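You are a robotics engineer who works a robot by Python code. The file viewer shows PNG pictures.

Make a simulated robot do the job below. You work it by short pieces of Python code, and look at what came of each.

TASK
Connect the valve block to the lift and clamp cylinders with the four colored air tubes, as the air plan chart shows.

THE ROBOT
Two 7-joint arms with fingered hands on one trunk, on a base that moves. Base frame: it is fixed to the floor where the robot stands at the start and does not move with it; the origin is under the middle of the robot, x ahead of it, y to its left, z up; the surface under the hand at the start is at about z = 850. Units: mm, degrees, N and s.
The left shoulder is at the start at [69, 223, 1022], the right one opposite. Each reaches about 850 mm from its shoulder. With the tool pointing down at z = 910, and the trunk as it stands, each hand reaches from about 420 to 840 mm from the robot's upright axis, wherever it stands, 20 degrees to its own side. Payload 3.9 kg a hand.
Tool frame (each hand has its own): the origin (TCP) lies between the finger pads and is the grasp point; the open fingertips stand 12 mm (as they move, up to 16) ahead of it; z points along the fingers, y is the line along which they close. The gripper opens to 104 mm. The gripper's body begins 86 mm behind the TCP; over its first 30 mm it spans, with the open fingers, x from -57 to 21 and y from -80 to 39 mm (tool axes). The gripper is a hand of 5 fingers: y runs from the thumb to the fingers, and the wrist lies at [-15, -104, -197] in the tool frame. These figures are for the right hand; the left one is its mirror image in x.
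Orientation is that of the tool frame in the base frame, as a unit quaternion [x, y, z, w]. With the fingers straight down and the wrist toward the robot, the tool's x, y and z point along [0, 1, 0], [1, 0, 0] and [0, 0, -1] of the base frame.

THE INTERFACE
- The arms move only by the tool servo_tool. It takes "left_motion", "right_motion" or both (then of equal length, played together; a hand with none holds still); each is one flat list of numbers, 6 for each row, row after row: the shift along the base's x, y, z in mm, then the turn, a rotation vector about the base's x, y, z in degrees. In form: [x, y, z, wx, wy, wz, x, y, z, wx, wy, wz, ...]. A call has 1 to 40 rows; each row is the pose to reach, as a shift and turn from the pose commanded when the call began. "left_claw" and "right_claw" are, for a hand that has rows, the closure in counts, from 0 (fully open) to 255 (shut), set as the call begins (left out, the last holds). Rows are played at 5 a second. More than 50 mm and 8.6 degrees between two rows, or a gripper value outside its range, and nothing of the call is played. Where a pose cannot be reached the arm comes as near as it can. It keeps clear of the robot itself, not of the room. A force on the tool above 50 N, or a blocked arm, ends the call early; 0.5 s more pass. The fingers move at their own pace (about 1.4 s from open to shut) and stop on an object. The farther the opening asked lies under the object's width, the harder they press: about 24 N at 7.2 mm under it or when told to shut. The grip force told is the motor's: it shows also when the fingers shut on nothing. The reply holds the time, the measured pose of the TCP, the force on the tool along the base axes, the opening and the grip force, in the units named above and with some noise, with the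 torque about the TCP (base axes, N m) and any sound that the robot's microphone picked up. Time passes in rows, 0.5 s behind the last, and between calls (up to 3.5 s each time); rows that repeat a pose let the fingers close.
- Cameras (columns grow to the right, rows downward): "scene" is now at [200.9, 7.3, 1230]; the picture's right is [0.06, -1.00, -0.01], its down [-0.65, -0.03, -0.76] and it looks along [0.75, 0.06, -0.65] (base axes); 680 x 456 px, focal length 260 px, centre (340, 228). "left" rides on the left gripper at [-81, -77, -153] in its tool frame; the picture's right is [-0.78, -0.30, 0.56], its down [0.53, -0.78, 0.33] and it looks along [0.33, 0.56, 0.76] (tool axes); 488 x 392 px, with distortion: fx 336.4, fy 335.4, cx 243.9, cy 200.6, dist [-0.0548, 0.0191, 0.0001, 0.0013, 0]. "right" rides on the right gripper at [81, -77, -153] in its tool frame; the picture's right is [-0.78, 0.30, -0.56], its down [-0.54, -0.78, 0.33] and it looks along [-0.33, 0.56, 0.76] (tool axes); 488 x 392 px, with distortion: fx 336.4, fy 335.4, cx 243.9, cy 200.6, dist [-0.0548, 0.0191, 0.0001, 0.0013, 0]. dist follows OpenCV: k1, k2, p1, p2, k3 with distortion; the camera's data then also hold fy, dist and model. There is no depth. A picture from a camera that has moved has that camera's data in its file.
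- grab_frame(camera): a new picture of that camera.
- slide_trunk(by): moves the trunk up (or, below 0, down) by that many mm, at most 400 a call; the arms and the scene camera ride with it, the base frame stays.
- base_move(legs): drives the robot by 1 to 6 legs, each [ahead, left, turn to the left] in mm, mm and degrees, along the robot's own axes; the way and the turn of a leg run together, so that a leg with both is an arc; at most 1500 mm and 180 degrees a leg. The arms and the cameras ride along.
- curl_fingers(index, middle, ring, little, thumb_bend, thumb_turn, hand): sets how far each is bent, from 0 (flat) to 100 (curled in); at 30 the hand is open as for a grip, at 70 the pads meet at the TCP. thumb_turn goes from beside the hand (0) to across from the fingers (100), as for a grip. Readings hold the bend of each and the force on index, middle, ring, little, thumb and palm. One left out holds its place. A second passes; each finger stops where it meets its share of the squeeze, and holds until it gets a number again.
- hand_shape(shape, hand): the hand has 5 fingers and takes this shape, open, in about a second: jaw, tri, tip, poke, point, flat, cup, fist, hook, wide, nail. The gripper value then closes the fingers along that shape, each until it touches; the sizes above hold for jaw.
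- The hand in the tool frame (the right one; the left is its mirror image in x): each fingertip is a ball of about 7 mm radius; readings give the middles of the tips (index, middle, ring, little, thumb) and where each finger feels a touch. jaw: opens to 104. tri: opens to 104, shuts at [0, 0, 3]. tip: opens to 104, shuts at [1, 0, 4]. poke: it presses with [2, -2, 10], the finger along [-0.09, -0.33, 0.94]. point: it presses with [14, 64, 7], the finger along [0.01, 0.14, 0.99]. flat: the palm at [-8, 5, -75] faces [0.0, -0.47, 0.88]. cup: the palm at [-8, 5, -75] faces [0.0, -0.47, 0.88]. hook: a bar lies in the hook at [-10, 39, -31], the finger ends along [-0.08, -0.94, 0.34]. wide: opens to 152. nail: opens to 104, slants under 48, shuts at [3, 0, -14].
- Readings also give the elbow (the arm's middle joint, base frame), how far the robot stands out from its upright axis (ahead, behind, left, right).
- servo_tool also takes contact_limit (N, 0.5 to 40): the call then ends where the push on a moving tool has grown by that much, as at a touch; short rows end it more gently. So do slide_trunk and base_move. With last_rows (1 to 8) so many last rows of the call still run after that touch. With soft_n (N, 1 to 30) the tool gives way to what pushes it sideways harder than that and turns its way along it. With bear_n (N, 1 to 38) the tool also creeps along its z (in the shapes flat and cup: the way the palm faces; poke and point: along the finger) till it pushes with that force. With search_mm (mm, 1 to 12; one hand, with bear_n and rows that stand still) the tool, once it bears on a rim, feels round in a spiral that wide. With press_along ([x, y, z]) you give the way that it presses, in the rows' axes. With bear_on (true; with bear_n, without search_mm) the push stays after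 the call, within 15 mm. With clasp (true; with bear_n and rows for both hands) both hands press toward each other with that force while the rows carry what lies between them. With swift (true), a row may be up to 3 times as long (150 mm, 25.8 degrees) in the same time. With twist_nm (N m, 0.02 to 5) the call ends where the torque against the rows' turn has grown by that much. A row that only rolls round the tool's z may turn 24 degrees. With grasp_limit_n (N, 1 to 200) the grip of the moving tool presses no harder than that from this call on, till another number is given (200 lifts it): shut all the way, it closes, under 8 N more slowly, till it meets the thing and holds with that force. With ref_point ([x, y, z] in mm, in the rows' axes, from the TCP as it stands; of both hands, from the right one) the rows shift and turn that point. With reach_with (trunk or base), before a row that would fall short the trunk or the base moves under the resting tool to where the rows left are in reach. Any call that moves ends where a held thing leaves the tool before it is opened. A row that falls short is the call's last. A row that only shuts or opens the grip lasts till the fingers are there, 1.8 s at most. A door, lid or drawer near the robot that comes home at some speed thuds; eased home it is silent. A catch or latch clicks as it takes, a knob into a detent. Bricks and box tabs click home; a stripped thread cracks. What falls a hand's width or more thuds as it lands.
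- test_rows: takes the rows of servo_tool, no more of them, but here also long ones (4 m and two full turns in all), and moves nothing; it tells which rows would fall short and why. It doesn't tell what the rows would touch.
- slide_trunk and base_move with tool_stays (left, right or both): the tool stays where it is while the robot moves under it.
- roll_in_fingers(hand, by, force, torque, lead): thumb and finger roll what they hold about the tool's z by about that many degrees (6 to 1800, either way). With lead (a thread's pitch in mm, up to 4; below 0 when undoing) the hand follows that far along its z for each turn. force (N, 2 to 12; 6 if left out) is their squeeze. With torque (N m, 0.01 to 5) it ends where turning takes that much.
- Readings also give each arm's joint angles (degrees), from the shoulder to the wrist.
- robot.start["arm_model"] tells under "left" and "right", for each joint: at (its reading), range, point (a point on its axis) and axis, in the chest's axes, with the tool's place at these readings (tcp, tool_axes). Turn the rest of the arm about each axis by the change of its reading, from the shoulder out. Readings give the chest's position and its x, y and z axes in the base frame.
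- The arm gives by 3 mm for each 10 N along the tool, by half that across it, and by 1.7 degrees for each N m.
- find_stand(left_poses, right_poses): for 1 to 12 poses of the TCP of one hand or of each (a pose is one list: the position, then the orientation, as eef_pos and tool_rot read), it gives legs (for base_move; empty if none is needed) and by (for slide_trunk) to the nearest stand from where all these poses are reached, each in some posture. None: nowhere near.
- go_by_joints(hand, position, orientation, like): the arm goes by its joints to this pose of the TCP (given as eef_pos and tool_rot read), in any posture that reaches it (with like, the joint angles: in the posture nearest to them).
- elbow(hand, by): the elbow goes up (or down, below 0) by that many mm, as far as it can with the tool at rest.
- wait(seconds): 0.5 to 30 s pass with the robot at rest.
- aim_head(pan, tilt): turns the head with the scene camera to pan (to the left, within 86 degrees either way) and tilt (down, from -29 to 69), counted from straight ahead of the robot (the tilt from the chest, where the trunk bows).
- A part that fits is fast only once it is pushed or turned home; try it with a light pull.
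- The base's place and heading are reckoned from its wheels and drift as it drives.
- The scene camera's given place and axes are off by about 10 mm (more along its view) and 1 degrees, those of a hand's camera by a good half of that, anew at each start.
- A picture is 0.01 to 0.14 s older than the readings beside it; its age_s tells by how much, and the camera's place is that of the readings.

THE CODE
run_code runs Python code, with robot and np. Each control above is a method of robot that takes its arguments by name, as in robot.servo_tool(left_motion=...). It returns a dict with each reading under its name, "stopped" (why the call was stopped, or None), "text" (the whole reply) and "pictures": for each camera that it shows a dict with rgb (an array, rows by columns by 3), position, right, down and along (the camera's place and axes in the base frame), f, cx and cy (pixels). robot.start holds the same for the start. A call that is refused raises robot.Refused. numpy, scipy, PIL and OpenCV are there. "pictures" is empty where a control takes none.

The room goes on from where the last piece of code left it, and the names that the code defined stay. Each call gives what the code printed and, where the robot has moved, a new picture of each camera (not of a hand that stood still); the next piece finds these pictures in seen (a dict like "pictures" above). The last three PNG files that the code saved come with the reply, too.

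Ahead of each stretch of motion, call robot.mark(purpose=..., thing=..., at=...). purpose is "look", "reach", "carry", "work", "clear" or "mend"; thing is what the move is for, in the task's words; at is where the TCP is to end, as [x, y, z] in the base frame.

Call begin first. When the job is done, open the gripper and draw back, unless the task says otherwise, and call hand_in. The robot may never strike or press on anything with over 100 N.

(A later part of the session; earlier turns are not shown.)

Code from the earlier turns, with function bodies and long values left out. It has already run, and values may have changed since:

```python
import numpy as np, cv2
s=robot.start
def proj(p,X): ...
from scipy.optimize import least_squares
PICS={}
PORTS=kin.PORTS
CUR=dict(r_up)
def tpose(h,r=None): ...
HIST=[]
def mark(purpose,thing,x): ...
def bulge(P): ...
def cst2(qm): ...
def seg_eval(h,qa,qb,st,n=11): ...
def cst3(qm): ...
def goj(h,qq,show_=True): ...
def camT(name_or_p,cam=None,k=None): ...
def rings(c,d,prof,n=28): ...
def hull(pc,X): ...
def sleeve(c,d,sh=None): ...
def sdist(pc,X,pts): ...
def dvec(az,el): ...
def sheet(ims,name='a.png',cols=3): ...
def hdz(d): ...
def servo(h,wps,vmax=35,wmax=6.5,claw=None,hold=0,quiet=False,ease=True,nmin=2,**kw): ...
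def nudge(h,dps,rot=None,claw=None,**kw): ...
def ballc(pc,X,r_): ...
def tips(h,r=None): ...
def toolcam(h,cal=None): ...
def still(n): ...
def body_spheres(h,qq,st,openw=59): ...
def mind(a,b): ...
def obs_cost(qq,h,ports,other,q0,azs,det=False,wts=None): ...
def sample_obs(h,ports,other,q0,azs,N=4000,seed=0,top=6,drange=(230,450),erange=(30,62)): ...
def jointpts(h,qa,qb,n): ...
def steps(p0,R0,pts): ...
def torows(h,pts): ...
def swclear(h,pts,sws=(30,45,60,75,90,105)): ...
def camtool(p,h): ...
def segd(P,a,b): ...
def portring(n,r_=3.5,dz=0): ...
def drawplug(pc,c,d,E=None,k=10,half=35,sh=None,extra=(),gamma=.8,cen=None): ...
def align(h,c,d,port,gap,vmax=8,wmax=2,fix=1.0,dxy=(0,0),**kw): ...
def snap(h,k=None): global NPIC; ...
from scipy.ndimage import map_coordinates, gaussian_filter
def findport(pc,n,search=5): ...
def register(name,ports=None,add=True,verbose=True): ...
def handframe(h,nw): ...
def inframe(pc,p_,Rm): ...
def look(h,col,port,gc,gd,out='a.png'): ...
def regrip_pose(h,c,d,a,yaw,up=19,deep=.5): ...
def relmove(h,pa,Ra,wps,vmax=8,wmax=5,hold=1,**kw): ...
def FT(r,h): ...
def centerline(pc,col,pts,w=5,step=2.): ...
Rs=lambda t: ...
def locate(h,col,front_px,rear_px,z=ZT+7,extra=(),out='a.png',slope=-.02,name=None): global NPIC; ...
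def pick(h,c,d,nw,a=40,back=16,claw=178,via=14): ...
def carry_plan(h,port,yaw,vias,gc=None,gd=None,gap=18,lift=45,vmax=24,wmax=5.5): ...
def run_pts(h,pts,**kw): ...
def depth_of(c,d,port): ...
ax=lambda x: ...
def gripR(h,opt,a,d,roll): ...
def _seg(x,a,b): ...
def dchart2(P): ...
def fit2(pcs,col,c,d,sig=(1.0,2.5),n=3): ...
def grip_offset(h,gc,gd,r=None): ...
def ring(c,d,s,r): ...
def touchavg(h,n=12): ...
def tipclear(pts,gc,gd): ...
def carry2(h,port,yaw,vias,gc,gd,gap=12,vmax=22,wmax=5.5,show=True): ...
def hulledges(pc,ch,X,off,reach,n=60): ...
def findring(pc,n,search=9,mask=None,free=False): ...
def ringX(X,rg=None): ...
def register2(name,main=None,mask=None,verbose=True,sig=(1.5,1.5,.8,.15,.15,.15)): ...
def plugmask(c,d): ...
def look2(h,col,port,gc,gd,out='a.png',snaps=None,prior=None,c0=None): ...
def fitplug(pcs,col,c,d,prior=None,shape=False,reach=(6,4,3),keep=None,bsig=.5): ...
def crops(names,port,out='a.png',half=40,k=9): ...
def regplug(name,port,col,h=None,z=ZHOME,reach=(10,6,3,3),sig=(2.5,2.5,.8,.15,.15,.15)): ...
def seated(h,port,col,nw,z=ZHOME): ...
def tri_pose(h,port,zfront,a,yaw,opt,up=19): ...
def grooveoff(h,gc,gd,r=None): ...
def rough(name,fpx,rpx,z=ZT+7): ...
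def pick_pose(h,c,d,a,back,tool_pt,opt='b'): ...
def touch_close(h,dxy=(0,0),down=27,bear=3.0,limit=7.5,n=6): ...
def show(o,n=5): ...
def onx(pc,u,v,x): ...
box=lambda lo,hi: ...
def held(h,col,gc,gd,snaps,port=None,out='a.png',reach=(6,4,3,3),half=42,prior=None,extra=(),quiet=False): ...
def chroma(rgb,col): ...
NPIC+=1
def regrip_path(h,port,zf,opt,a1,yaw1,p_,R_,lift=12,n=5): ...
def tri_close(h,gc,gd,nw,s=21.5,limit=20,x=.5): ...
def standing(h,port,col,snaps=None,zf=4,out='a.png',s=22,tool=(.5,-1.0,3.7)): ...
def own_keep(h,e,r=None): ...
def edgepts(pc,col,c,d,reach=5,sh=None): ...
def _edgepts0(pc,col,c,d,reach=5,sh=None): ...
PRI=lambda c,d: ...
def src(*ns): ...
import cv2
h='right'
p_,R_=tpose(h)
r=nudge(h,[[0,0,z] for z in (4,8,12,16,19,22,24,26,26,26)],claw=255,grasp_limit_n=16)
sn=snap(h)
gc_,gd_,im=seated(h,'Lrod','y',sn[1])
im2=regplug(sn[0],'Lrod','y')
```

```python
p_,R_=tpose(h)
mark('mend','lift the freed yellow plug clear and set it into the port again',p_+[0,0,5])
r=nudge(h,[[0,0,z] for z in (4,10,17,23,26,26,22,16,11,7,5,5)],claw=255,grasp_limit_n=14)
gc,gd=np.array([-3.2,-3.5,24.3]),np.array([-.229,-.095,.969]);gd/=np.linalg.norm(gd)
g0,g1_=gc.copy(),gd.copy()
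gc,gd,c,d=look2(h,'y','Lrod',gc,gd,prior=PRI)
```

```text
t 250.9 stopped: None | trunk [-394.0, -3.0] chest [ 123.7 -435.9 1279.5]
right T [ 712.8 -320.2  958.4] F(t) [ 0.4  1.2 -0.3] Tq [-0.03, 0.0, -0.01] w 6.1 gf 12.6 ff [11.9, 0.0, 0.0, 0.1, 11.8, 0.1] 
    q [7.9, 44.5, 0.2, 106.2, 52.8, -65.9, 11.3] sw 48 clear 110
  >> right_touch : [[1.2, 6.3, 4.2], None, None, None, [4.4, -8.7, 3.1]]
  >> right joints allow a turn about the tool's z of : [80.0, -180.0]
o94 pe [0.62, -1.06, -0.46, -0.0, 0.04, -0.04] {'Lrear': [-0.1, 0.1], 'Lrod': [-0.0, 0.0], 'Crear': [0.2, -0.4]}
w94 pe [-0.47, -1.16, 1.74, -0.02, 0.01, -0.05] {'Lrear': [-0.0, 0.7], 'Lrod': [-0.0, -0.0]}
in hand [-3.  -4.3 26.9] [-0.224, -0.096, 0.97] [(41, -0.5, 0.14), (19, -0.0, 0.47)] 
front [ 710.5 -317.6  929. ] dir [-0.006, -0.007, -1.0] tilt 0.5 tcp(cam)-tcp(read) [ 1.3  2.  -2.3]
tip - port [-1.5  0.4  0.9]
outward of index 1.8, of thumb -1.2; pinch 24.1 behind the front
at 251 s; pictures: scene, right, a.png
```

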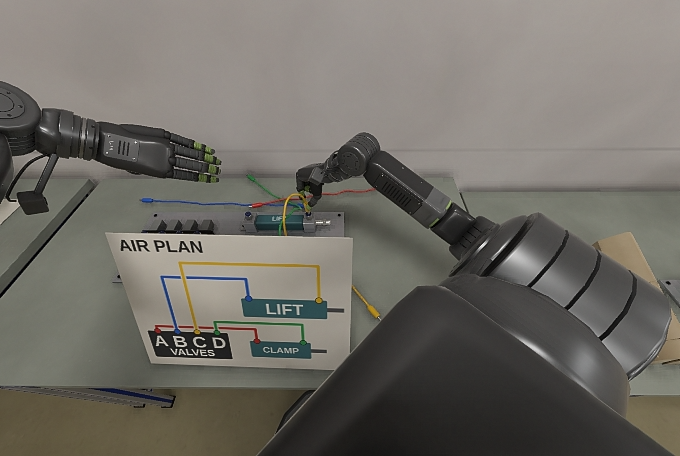

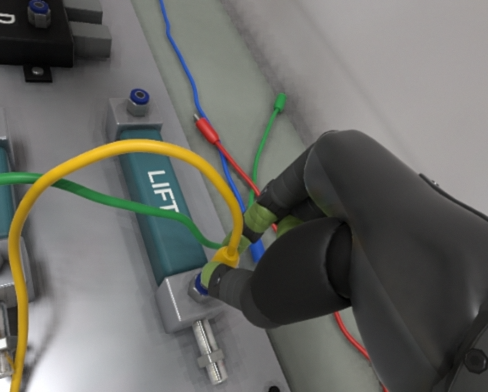

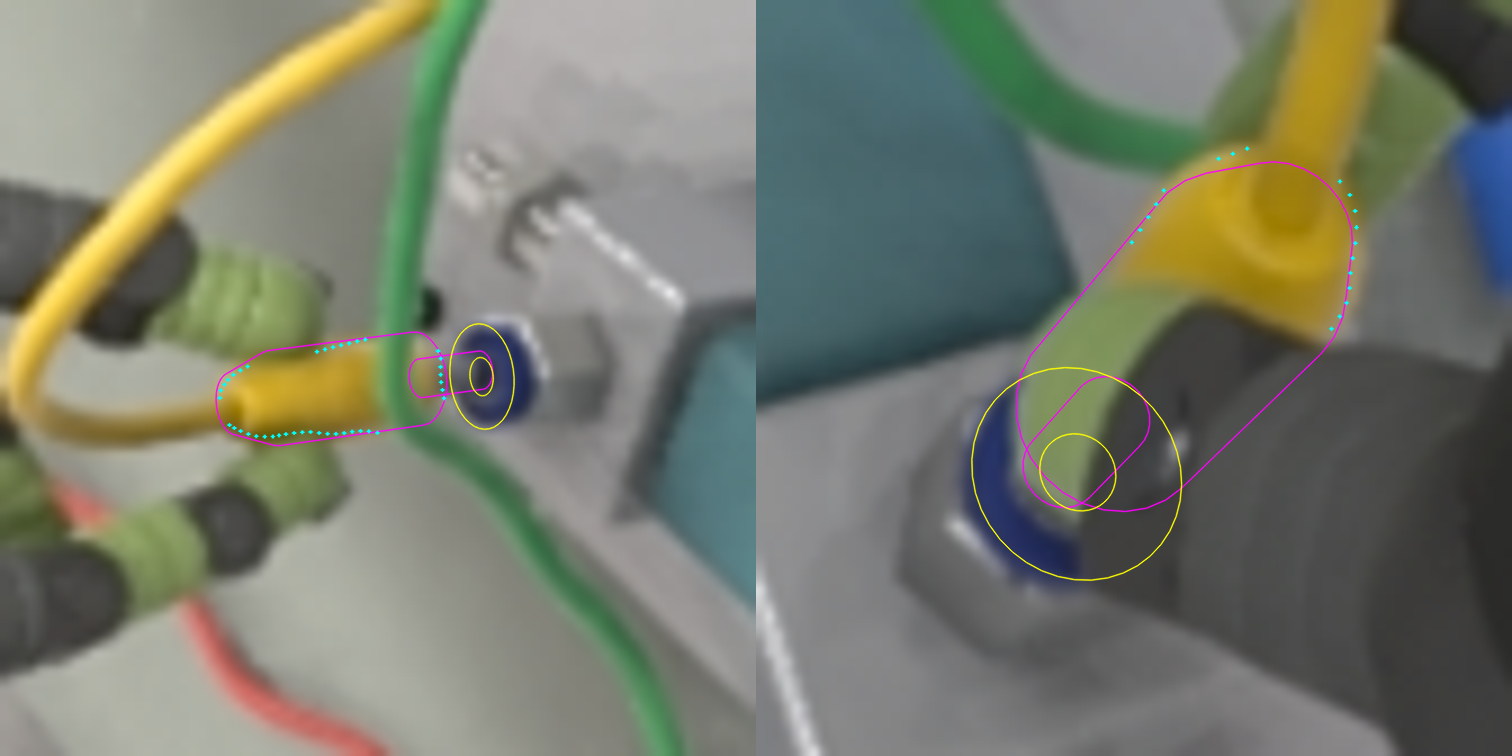

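```python
f=np.array(CUR['right_fingertips']);print(f[0],f[4])
def mkpri(h,gd0,sy=.8,sx=.06,sd=.04,s=22):
    f=np.array(CUR[h+'_fingertips']);ym=(f[0][1]+f[4][1])/2;gd0=np.array(gd0,float)
    return lambda c,d:[((c-s*d)[1]-ym)/sy,(d[0]-gd0[0])/sx,(d[1]-gd0[1])/sd]
for sy in (.5,3):
    a=held(h,'y',g0,g1_,[('o94','w94')],'Lrod',out='a.png',prior=mkpri(h,g1_,sy),reach=(4,3,3))
```

```text
[ 1.3 10.7  4.3] [  4.7 -12.7   3.2]
in hand [-2.7 -4.2 26.6] [-0.22, -0.1, 0.97] [(42, -0.51, 0.15), (19, -0.11, 0.4)] 
front [ 710.4 -317.4  929.3] dir [-0.011, -0.008, -1.0] tilt 0.8 tcp(cam)-tcp(read) [ 1.3  2.  -2.3]
tip - port [-1.7  0.5  1.1]
in hand [-2.9 -4.3 26.7] [-0.227, -0.099, 0.969] [(42, -0.5, 0.16), (21, -0.02, 0.53)] 
front [ 710.4 -317.6  929.2] dir [-0.005, -0.012, -1.0] tilt 0.7 tcp(cam)-tcp(read) [ 1.3  2.  -2.3]
tip - port [-1.5  0.3  1.1]
at 251 s; pictures: a.png
```

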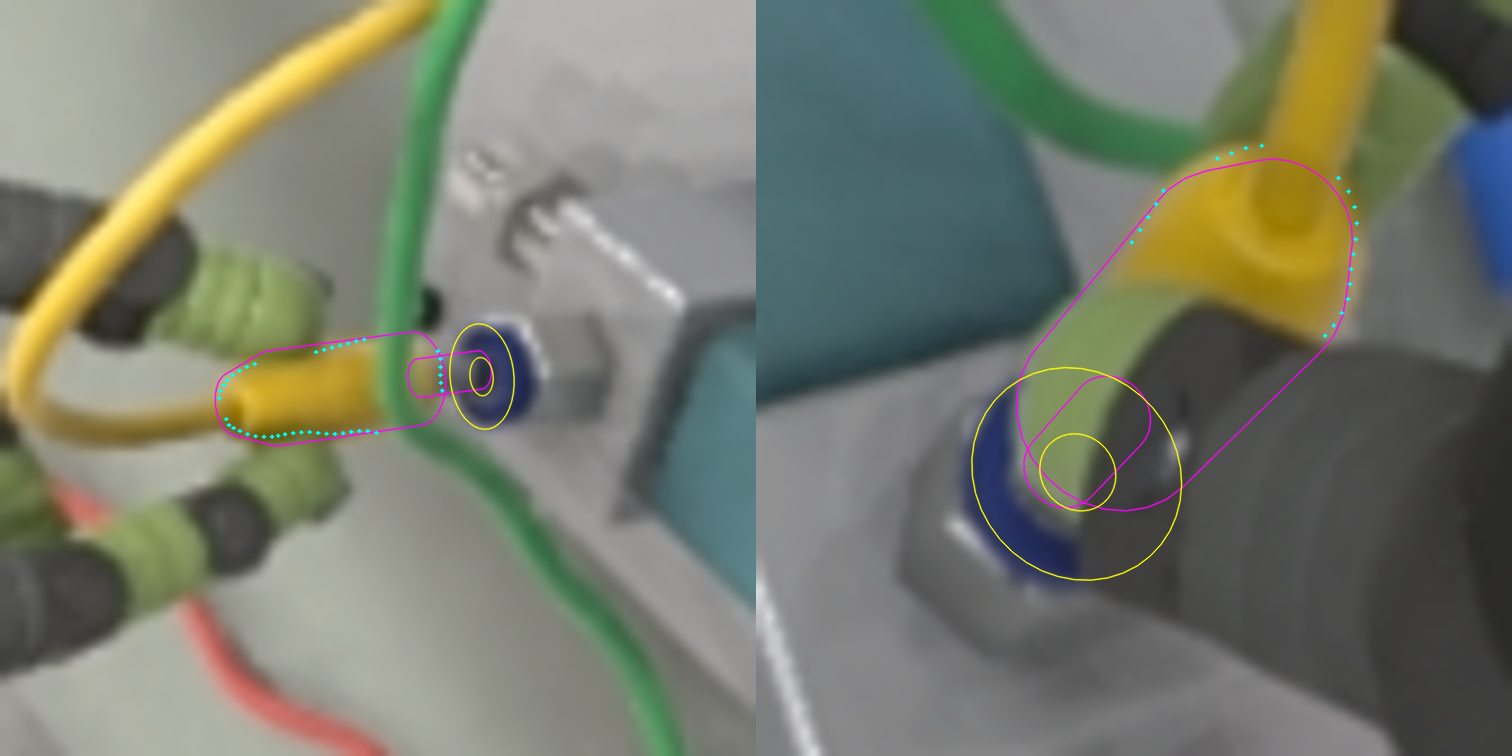

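```python
r=nudge(h,[[1.0,-.1,0],[1.4,-.2,-.7],[1.4,-.2,-2],[1.4,-.2,-3.5],[1.4,-.2,-5],[1.4,-.2,-6.5],[1.4,-.2,-8],[1.4,-.2,-9.5]],contact_limit=3.5)
gc,gd,c,d=look2(h,'y','Lrod',g0,g1_,prior=mkpri(h,g1_))
```

```text
t 252.7 stopped: stopped in row 6 (right hand): the force on the tool changed by as much as was asked; the commanded pose now lies on the row's line, as far along as the tool got | trunk [-394.0, -3.0] chest [ 123.9 -435.9 1279.5]
right T [ 715.5 -318.5  956.2] F(t) [0.  0.1 0.5] Tq [0.03, -0.01, 0.03] w 7.8 gf 11.0 ff [10.7, 0.0, 0.0, 0.0, 10.4, 0.0] 
    q [8.1, 44.4, 0.0, 105.9, 52.8, -65.7, 11.1] sw 48 clear 110
  >> right_touch : [[2.0, 6.1, 3.7], None, None, None, [4.2, -7.9, 2.9]]
  >> right joints allow a turn about the tool's z of : [80.0, -180.0]
  >> stopped in row 6 (right hand) : the force on the tool changed by as much as was asked; the commanded pose now lies on the row's line, as far along as the tool got
o95 pe [0.71, -1.05, -0.41, 0.02, 0.05, -0.03] {'Lrear': [-0.1, 0.1], 'Lrod': [-0.0, 0.0], 'Crear': [0.2, -0.3]}
w95 pe [-0.95, -1.36, 2.24, -0.02, -0.0, -0.04] {'Lrear': [0.0, 0.8], 'Lrod': [-0.0, -0.0]}
in hand [-3.  -4.  26.1] [-0.228, -0.095, 0.969] [(41, -0.62, 0.14), (20, -0.08, 0.44)] 
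front [ 711.8 -317.2  928.3] dir [-0.002, -0.009, -1.0] tilt 0.5 tcp(cam)-tcp(read) [-0.3  0.7 -1.5]
tip - port [-0.2  0.7  0.2]
outward of index 1.7, of thumb -1.3; pinch 23.3 behind the front
at 253 s; pictures: scene, a.png
```

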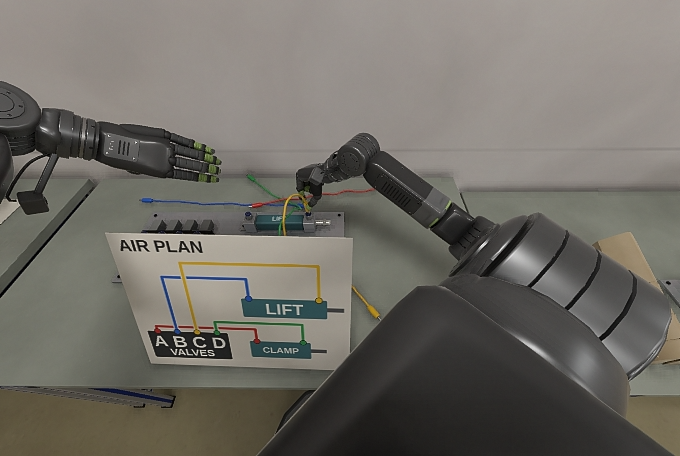

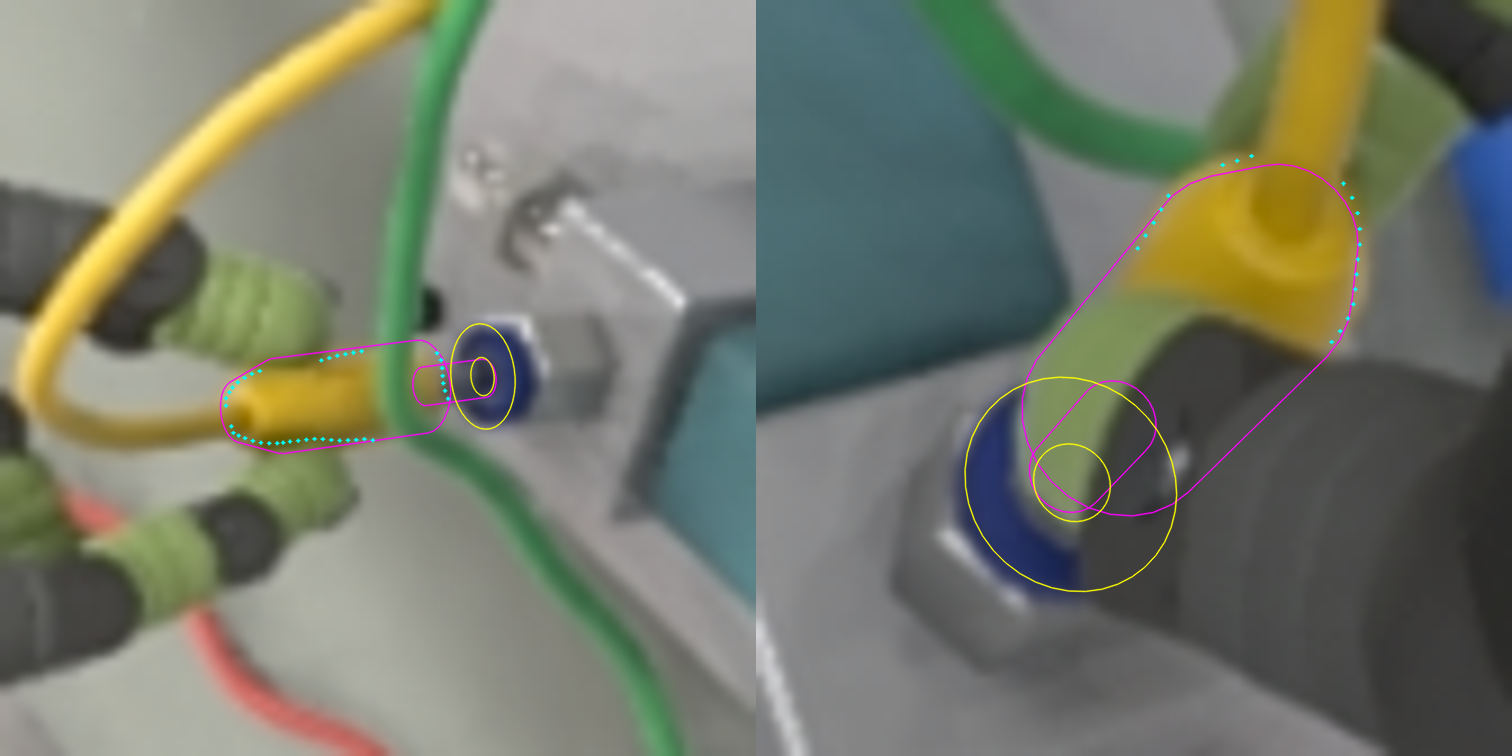

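```python
r=nudge(h,[[0,-.4,0],[0,-.8,0],[0,-1.2,0],[0,-1.5,0],[0,-1.5,0],[0,-1.5,0],[0,-1.5,0]],bear_n=3,press_along=[0,0,-1])
gc,gd,c,d=look2(h,'y','Lrod',g0,g1_,prior=mkpri(h,g1_))
```

```text
t 254.2 stopped: None | trunk [-394.0, -3.0] chest [ 123.1 -435.9 1279.5]
right T [ 714.9 -320.7  954.6] F(t) [-0.6  0.4  2.5] Tq [-0.04, -0.02, -0.01] w 6.5 gf 14.0 ff [13.2, 0.0, 0.1, 0.0, 13.5, 0.0] 
    q [7.8, 44.4, 0.2, 105.7, 53.0, -65.3, 10.7] sw 48 clear 111
  >> left_mean force : [-0.07, -0.41, -0.06]
  >> right_mean force : [-0.28, 0.22, 3.81]
  >> right_touch : [[1.6, 5.5, 3.6], None, None, None, [4.2, -8.3, 3.4]]
  >> right joints allow a turn about the tool's z of : [80.0, -180.0]
o96 pe [0.66, -1.12, -0.34, 0.0, 0.06, -0.03] {'Lrear': [-0.1, 0.1], 'Lrod': [-0.0, 0.0], 'Crear': [0.2, -0.4]}
w96 pe [-0.62, -0.13, 1.52, -0.06, -0.0, -0.07] {'Lrear': [-0.1, 1.0], 'Lrod': [0.0, -0.0]}
in hand [-3.  -3.5 26.4] [-0.222, -0.1, 0.97] [(37, -0.51, 0.16), (18, -0.04, 0.26)] 
front [ 712.1 -318.   927.5] dir [-0.009, -0.007, -1.0] tilt 0.6 tcp(cam)-tcp(read) [ 0.2  1.6 -0.5]
tip - port [ 0.1 -0.  -0.6]
outward of index 1.7, of thumb -1.2; pinch 24.0 behind the front
at 254 s; pictures: scene, a.png
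```

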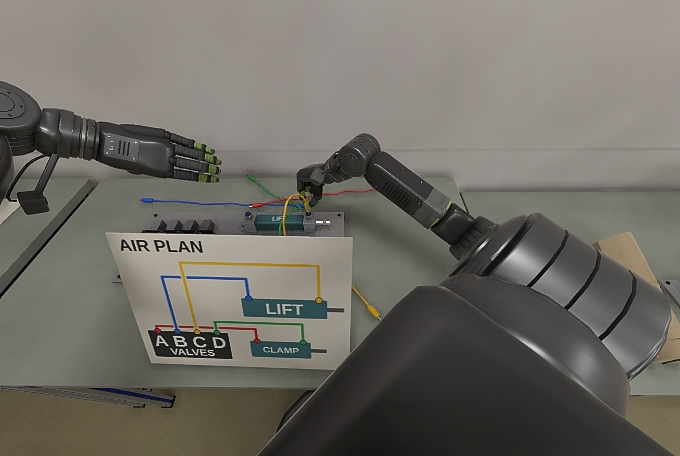

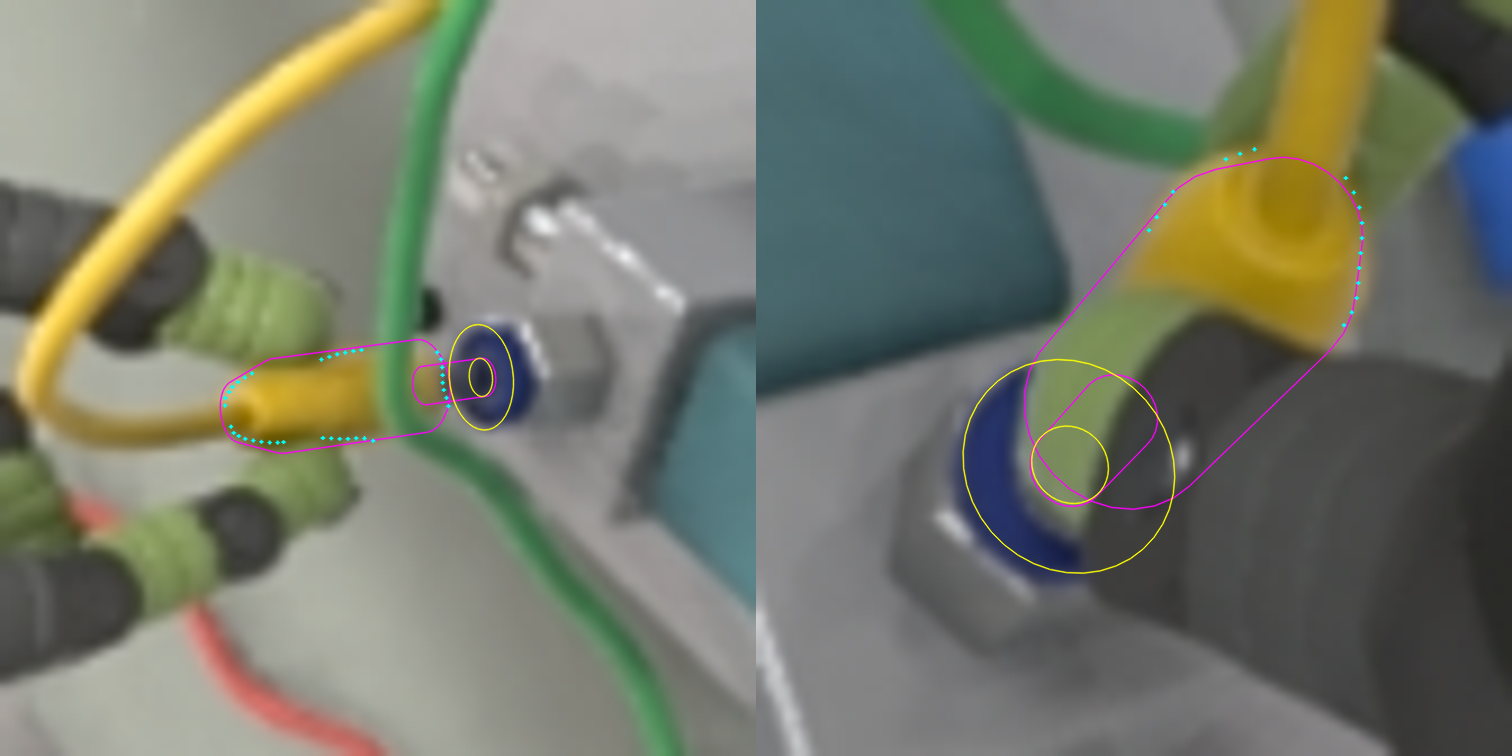

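```python
def cropat(name,X,half=22,k=14,gamma=.7):
    pc=camT(name);u,v=proj(pc,np.array(X,float))[0]
    M=np.array([[1/k,0,u-half],[0,1/k,v-half]]);im=cv2.warpAffine(pc['rgb'],M,(2*half*k,2*half*k),flags=cv2.INTER_LANCZOS4|cv2.WARP_INVERSE_MAP)
    im=(255*(im/255.)**gamma).astype(np.uint8).copy();cv2.putText(im,name,(5,20),0,.7,(255,0,0),2);cv2.drawMarker(im,(half*k,half*k),(255,0,0),0,8,1);return im
P_=np.array(PORTS['Lrod'])
sheet([cropat(n,P_,16,14) for n in ('o88','o90','o94','o96')]+[cropat(n,P_,28,8) for n in ('w88','w90','w94','w96')],'a.png',cols=4)
```

```text
at 254 s; pictures: a.png
```

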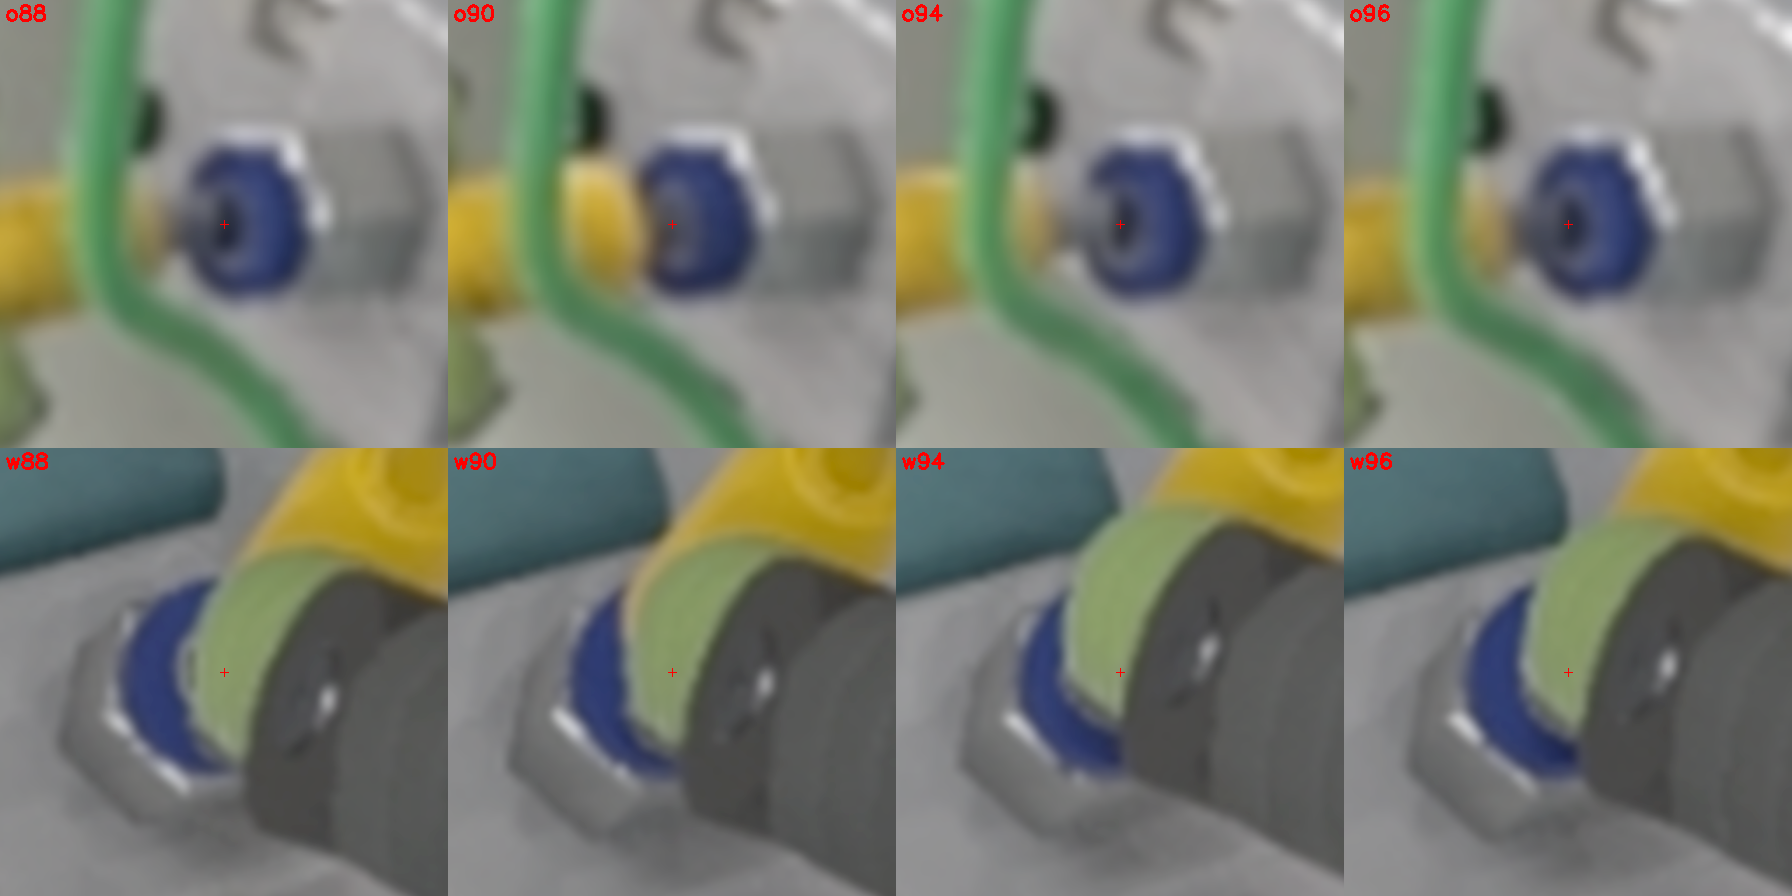

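```python
import matplotlib
def prof(name,X,dirv,ts=np.arange(-8,8.1,.5)):
    pc=camT(name);u0=proj(pc,np.array(X,float))[0];e=proj(pc,np.array(X,float)+dirv)[0]-u0;e/=np.linalg.norm(e);n=np.array([-e[1],e[0]])
    g=pc['rgb'].astype(float)[...,0]
    return np.mean([map_coordinates(g,[(u0[1]+ts*e[1]+k*n[1]),(u0[0]+ts*e[0]+k*n[0])],order=3) for k in (-.7,0,.7)],0)
np.set_printoptions(linewidth=220)
print(np.arange(-8,8.1,.5)[6:-6])
for n in ('o88','o89','o90','o93','o94','o95','o96'):
    if n=='o93': register2(n,'Lrod',verbose=False)
    print(n,prof(n,P_,np.array([0,0,-1.]))[6:-6].round().astype(int))
sheet([cropat(n,P_,12,18) for n in ('o88','o89','o90','o93','o94','o95','o96')],'a.png',cols=4)
```

```text
Traceback (most recent call last):
  File "code179", line 2, in <module>
    import matplotlib
ModuleNotFoundError: No module named 'matplotlib'
at 254 s; pictures: none, as the robot has not moved
```

```python
def prof(name,X,dirv,ts=np.arange(-8,8.1,.5)):
    pc=camT(name);u0=proj(pc,np.array(X,float))[0];e=proj(pc,np.array(X,float)+dirv)[0]-u0;e/=np.linalg.norm(e);n=np.array([-e[1],e[0]])
    g=pc['rgb'].astype(float)[...,0]
    return np.mean([map_coordinates(g,[(u0[1]+ts*e[1]+k*n[1]),(u0[0]+ts*e[0]+k*n[0])],order=3) for k in (-.7,0,.7)],0)
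np.set_printoptions(linewidth=220)
print(np.arange(-8,8.1,.5)[6:-6])
for n in ('o88','o89','o90','o93','o94','o95','o96'):
    if n=='o93': register2(n,'Lrod',verbose=False)
    print(n,prof(n,P_,np.array([0,0,-1.]))[6:-6].round().astype(int))
sheet([cropat(n,P_,12,18) for n in ('o88','o89','o90','o93','o94','o95','o96')],'a.png',cols=4)
```

```text
[-5.  -4.5 -4.  -3.5 -3.  -2.5 -2.  -1.5 -1.  -0.5  0.   0.5  1.   1.5  2.   2.5  3.   3.5  4.   4.5  5. ]
o88 [102  90  76  64  55  49  46  46  42  31  23  22  27  35  38  36  30  26  23  20  27]
o89 [81 82 82 83 83 83 78 62 42 29 26 31 39 44 45 42 37 30 25 22 30]
o90 [156 159 162 163 154 133 104  76  57  47  45  46  45  42  36  28  23  22  21  20  28]
o93 [156 159 161 160 146 121  94  73  59  51  48  47  45  42  36  29  25  23  22  22  33]
o94 [100  86  76  72  70  67  65  65  59  44  29  26  30  36  40  38  32  27  23  21  29]
o95 [111  96  82  73  67  62  58  55  49  38  28  27  31  38  40  36  31  27  24  21  27]
o96 [112  94  75  60  52  47  44  44  41  32  23  21  27  34  39  37  33  28  24  22  28]
at 254 s; pictures: a.png
```

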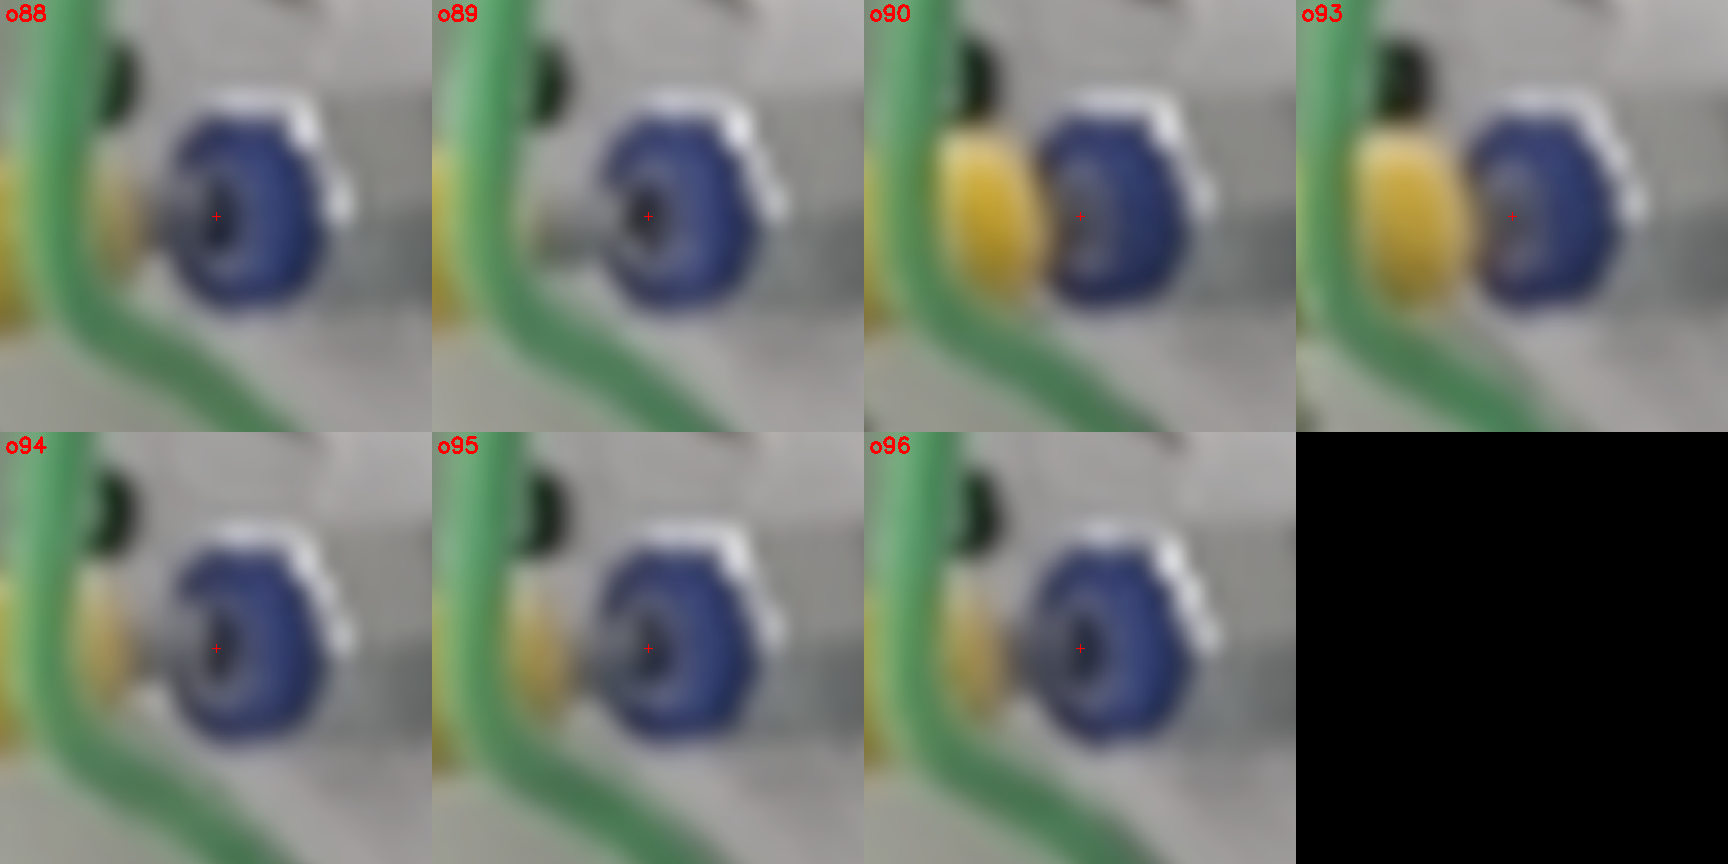

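```python
dx,dy=-1.0,1.5
r=nudge(h,[[0,0,2.5],[dx*.6,dy*.6,4.5],[dx,dy,4],[dx,dy,2.5],[dx,dy,1],[dx,dy,-.5],[dx,dy,-2],[dx,dy,-3.5],[dx,dy,-5],[dx,dy,-6.5],[dx,dy,-8]],contact_limit=4.5)
gc,gd,c,d=look2(h,'y','Lrod',g0,g1_,prior=mkpri(h,g1_))
print(prof(f'o{NPIC}',P_,np.array([0,0,-1.]))[6:-6].round().astype(int))
```

```text
t 256.3 stopped: stopped in row 8 (right hand): the force on the tool changed by as much as was asked; the commanded pose now lies on the row's line, as far along as the tool got | trunk [-394.0, -3.0] chest [ 124.  -435.8 1279.5]
right T [ 713.5 -319.5  956.3] F(t) [0.3 0.1 0.7] Tq [0.03, 0.0, -0.03] w 6.5 gf 14.1 ff [14.0, 0.1, 0.0, 0.0, 14.0, 0.0] 
    q [8.0, 44.4, -0.1, 105.9, 52.8, -65.6, 11.1] sw 48 clear 110
  >> right_touch : [[0.8, 6.7, 4.5], None, None, None, [3.1, -8.5, 3.3]]
  >> right joints allow a turn about the tool's z of : [80.0, -180.0]
  >> stopped in row 8 (right hand) : the force on the tool changed by as much as was asked; the commanded pose now lies on the row's line, as far along as the tool got
o97 pe [0.65, -1.07, -0.36, 0.0, 0.06, -0.03] {'Lrear': [-0.1, 0.1], 'Lrod': [-0.0, 0.0], 'Crear': [0.2, -0.3]}
w97 pe [0.16, -1.43, 0.55, 0.01, -0.01, -0.11] {'Lrear': [-0.2, 0.4], 'Lrod': [0.0, -0.0]}
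in hand [-3.7 -3.6 25.7] [-0.23, -0.087, 0.969] [(40, -0.67, 0.18), (20, -0.1, 0.26)] 
front [ 712.2 -317.3  928.1] dir [0.005, -0.005, -1.0] tilt 0.4 tcp(cam)-tcp(read) [ 1.2  1.8 -2.2]
tip - port [ 0.3  0.7 -0.1]
outward of index 0.8, of thumb -1.0; pinch 23.2 behind the front
[109  90  74  63  56  51  48  46  41  29  20  20  28  37  42  38  33  28  24  21  27]
at 256 s; pictures: scene, a.png
```

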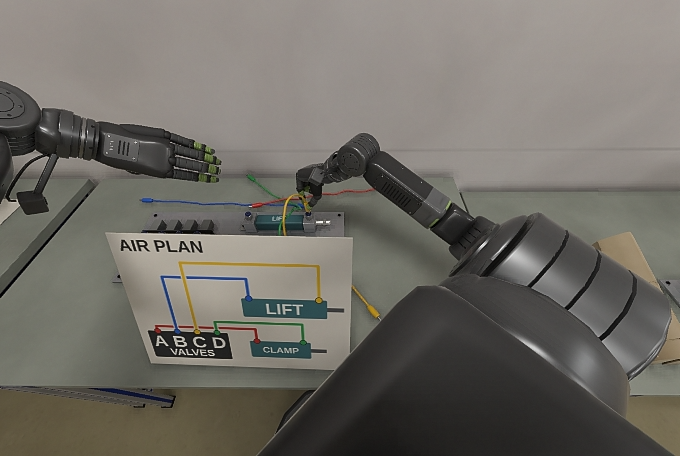

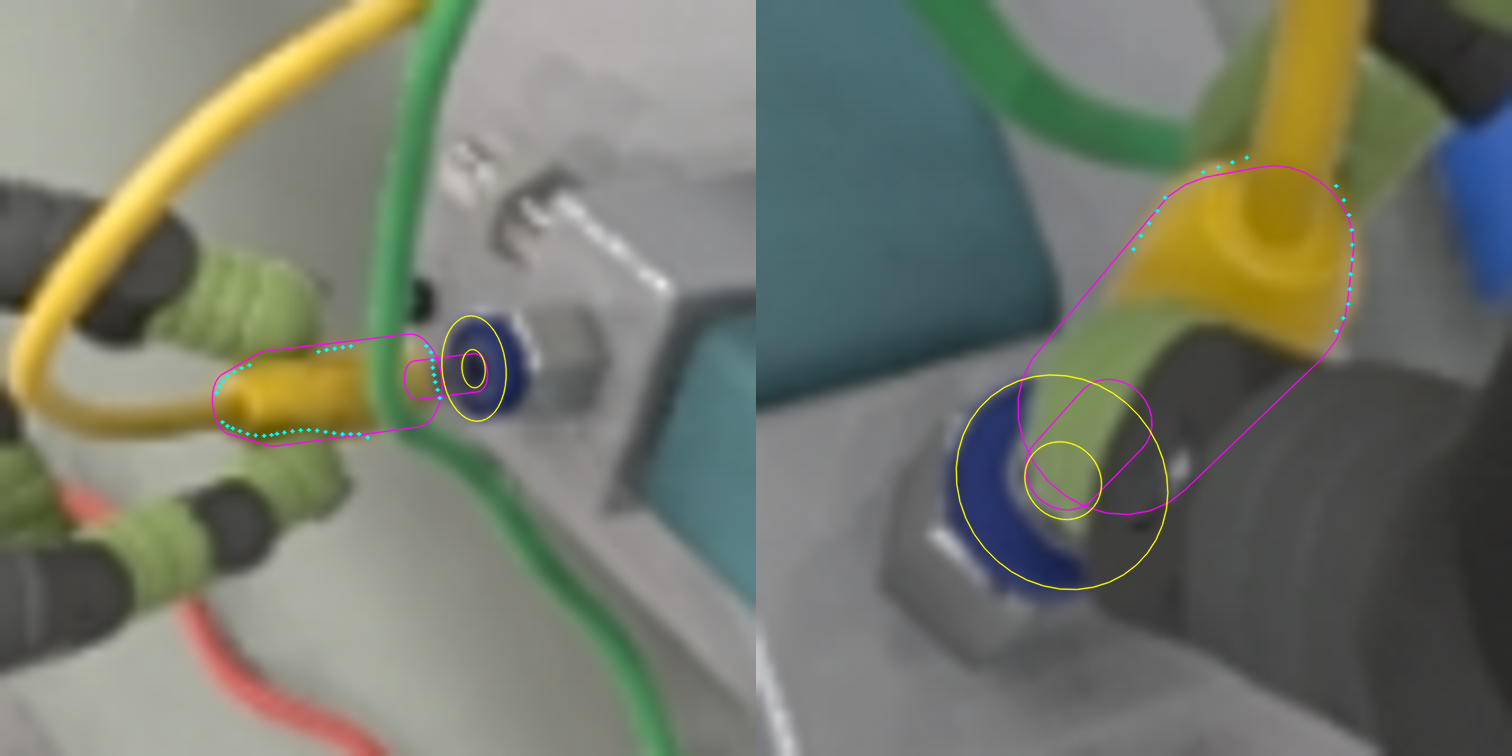

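```python
print({k for r_ in HIST for k in r_ if k not in s})
def tmatch(na,nb,pa,half,mask=None,feat=lambda x:x.astype(np.float32),guess=(0,0)):
    A=feat(PICS[na][2]['rgb']);Bb=feat(PICS[nb][2]['rgb']);hx,hy=half if hasattr(half,'__len__') else (half,half)
    yy,xx=np.mgrid[-hy:hy+1,-hx:hx+1];xx=xx+pa[0];yy=yy+pa[1]
    if A.ndim==2: A=A[...,None];Bb=Bb[...,None]
    smp=lambda I,d:np.concatenate([map_coordinates(I[...,k],[yy.ravel()+d[1],xx.ravel()+d[0]],order=1) for k in range(I.shape[2])])
    a=smp(A,(0,0));best=min(((np.abs(smp(Bb,(i,j))-a).mean(),i,j) for i in np.arange(-8,9)+guess[0] for j in np.arange(-8,9)+guess[1]))
    o=least_squares(lambda d:smp(Bb,d[:2])*d[2]-a,[best[1]+.1,best[2]+.1,1],loss='soft_l1',f_scale=5,diff_step=None,x_scale=[1,1,.05]);return o.x[:2]
for ref in ('90','93'):
  pc=camT('o'+ref);pw=camT('w'+ref);dep=4
  for n in ('88','89','90','93','94','95','96','97'):
    if n==ref: continue
    port=tmatch('o'+ref,'o'+n,proj(pc,P_+[0,0,-14])[0],(6,9))
    rear=tmatch('o'+ref,'o'+n,proj(pc,P_+[0,0,11-dep+31])[0],(5,5),feat=lambda x:chroma(x,'y'))
    wp=tmatch('w'+ref,'w'+n,proj(pw,P_+[0,0,-8])[0]+[-12,4],(8,14))
    wr=tmatch('w'+ref,'w'+n,proj(pw,P_+[0,0,11-dep+32])[0],(8,7))
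    print(ref,n,'obs rear-port',(rear-port).round(2).tolist(),'own rear-port',(wr-wp).round(2).tolist(),'own rear',wr.round(2).tolist())
X=P_+[0,0,39.]
for nm in ('o90','w90'):
    pc=camT(nm);print(nm,[(proj(pc,X+e)[0]-proj(pc,X)[0]).round(2).tolist() for e in np.eye(3)],[(proj(pc,P_+e)[0]-proj(pc,P_)[0]).round(2).tolist() for e in np.eye(3)])
```

```text
{'stopped in row 7 (right hand)', 'right_mean force', 'heard', 'stopped in row 8 (right hand)', 'stopped in row 9 (right hand)', 'stopped in row 6 (right hand)', 'left_mean force', "left joints allow a turn about the tool's z of", 'right_touch', 'stopped in row 10 (right hand)', 'stopped in row 5 (right hand)', "right joints allow a turn about the tool's z of"}
90 88 obs rear-port [-0.99, 1.01] own rear-port [2.57, 2.95] own rear [-0.2, -0.09]
90 89 obs rear-port [-3.82, 0.07] own rear-port [2.49, -1.87] own rear [-0.87, -0.87]
90 93 obs rear-port [0.03, -0.3] own rear-port [-2.76, -2.88] own rear [-1.8, -2.11]
90 94 obs rear-port [-2.66, 0.22] own rear-port [0.92, -3.39] own rear [-0.97, -2.28]
90 95 obs rear-port [-2.06, 1.02] own rear-port [1.58, -4.05] own rear [-0.85, -2.39]
90 96 obs rear-port [-2.16, 0.78] own rear-port [2.11, -2.07] own rear [-0.87, -2.92]
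90 97 obs rear-port [-1.99, 0.96] own rear-port [1.93, -3.1] own rear [0.09, -2.0]
93 88 obs rear-port [-1.94, 1.71] own rear-port [4.05, 7.9] own rear [1.11, 2.97]
93 89 obs rear-port [-4.39, 0.49] own rear-port [5.22, 1.35] own rear [1.07, 2.07]
93 90 obs rear-port [-0.05, 0.07] own rear-port [2.32, 3.33] own rear [2.12, 3.08]
93 94 obs rear-port [-3.14, 0.6] own rear-port [3.56, -0.8] own rear [0.86, 0.21]
93 95 obs rear-port [-2.29, 1.21] own rear-port [3.78, -2.1] own rear [0.76, -1.03]
93 96 obs rear-port [-2.16, 0.98] own rear-port [4.05, -0.08] own rear [0.99, -0.95]
93 97 obs rear-port [-2.11, 1.19] own rear-port [3.22, -0.82] own rear [1.1, 0.11]
o90 [[-0.18, 0.63], [0.38, 0.41], [-0.64, 0.08]] [[-0.2, 0.61], [0.4, 0.4], [-0.6, 0.08]]
w90 [[1.55, -0.39], [-0.64, -1.64], [0.66, -0.69]] [[1.38, -0.39], [-0.51, -1.45], [0.49, -0.51]]
at 256 s; pictures: none, as the robot has not moved
```

```python
dx,dy=-1.7,1.0
r=nudge(h,[[dx*.3,dy*.3,2],[dx,dy,2.5],[dx,dy,1.5],[dx,dy,0],[dx,dy,-1.5],[dx,dy,-3],[dx,dy,-4.5],[dx,dy,-6],[dx,dy,-7.5],[dx,dy,-9],[dx,dy,-10.5]],contact_limit=4)
gc,gd,c,d=look2(h,'y','Lrod',g0,g1_,prior=mkpri(h,g1_))
print(prof(f'o{NPIC}',P_,np.array([0,0,-1.]))[6:-6].round().astype(int))
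```

```text
t 259.3 stopped: stopped in row 11 (right hand): the force on the tool changed by as much as was asked; the commanded pose now lies on the row's line, as far along as the tool got | trunk [-394.0, -3.0] chest [ 123.9 -435.9 1279.5]
right T [ 712.3 -317.6  951.9] F(t) [-0.5 -0.1 -1.2] Tq [-0.03, -0.01, -0.01] w 6.5 gf 14.2 ff [13.4, 0.1, 0.0, 0.0, 13.9, 0.0] 
    q [8.0, 44.1, -0.5, 105.8, 52.3, -65.3, 11.3] sw 48 clear 109
  >> right_touch : [[2.2, 6.6, 4.1], None, None, None, [2.9, -7.7, 3.7]]
  >> right joints allow a turn about the tool's z of : [80.0, -180.0]
  >> stopped in row 11 (right hand) : the force on the tool changed by as much as was asked; the commanded pose now lies on the row's line, as far along as the tool got
!! main port not found in w98
o98 pe [0.59, -1.02, -0.34, 0.04, 0.06, -0.01] {'Lrear': [-0.1, 0.2], 'Crear': [0.1, -0.2]}
!! main port not found in o98
w98 pe [1.29, -0.84, 1.26, -0.02, 0.04, -0.14] {'Lrear': [-0.2, 0.7], 'Lrod': [0.0, -0.0]}
in hand [-3.5 -4.2 26.5] [-0.221, -0.097, 0.971] [(39, -0.9, 0.22), (23, 0.02, 0.49)] 
front [ 710.3 -315.8  924. ] dir [-0.011, -0.007, -1.0] tilt 0.7 tcp(cam)-tcp(read) [ 1.2  1.6 -1.1]
tip - port [-1.7  2.1 -4.1]
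outward of index 1.2, of thumb -0.2; pinch 23.9 behind the front
[147 149 151 153 156 156 149 131 103  69  43  34  34  37  37  32  27  24  21  20  25]
at 259 s; pictures: scene, right, a.png
```

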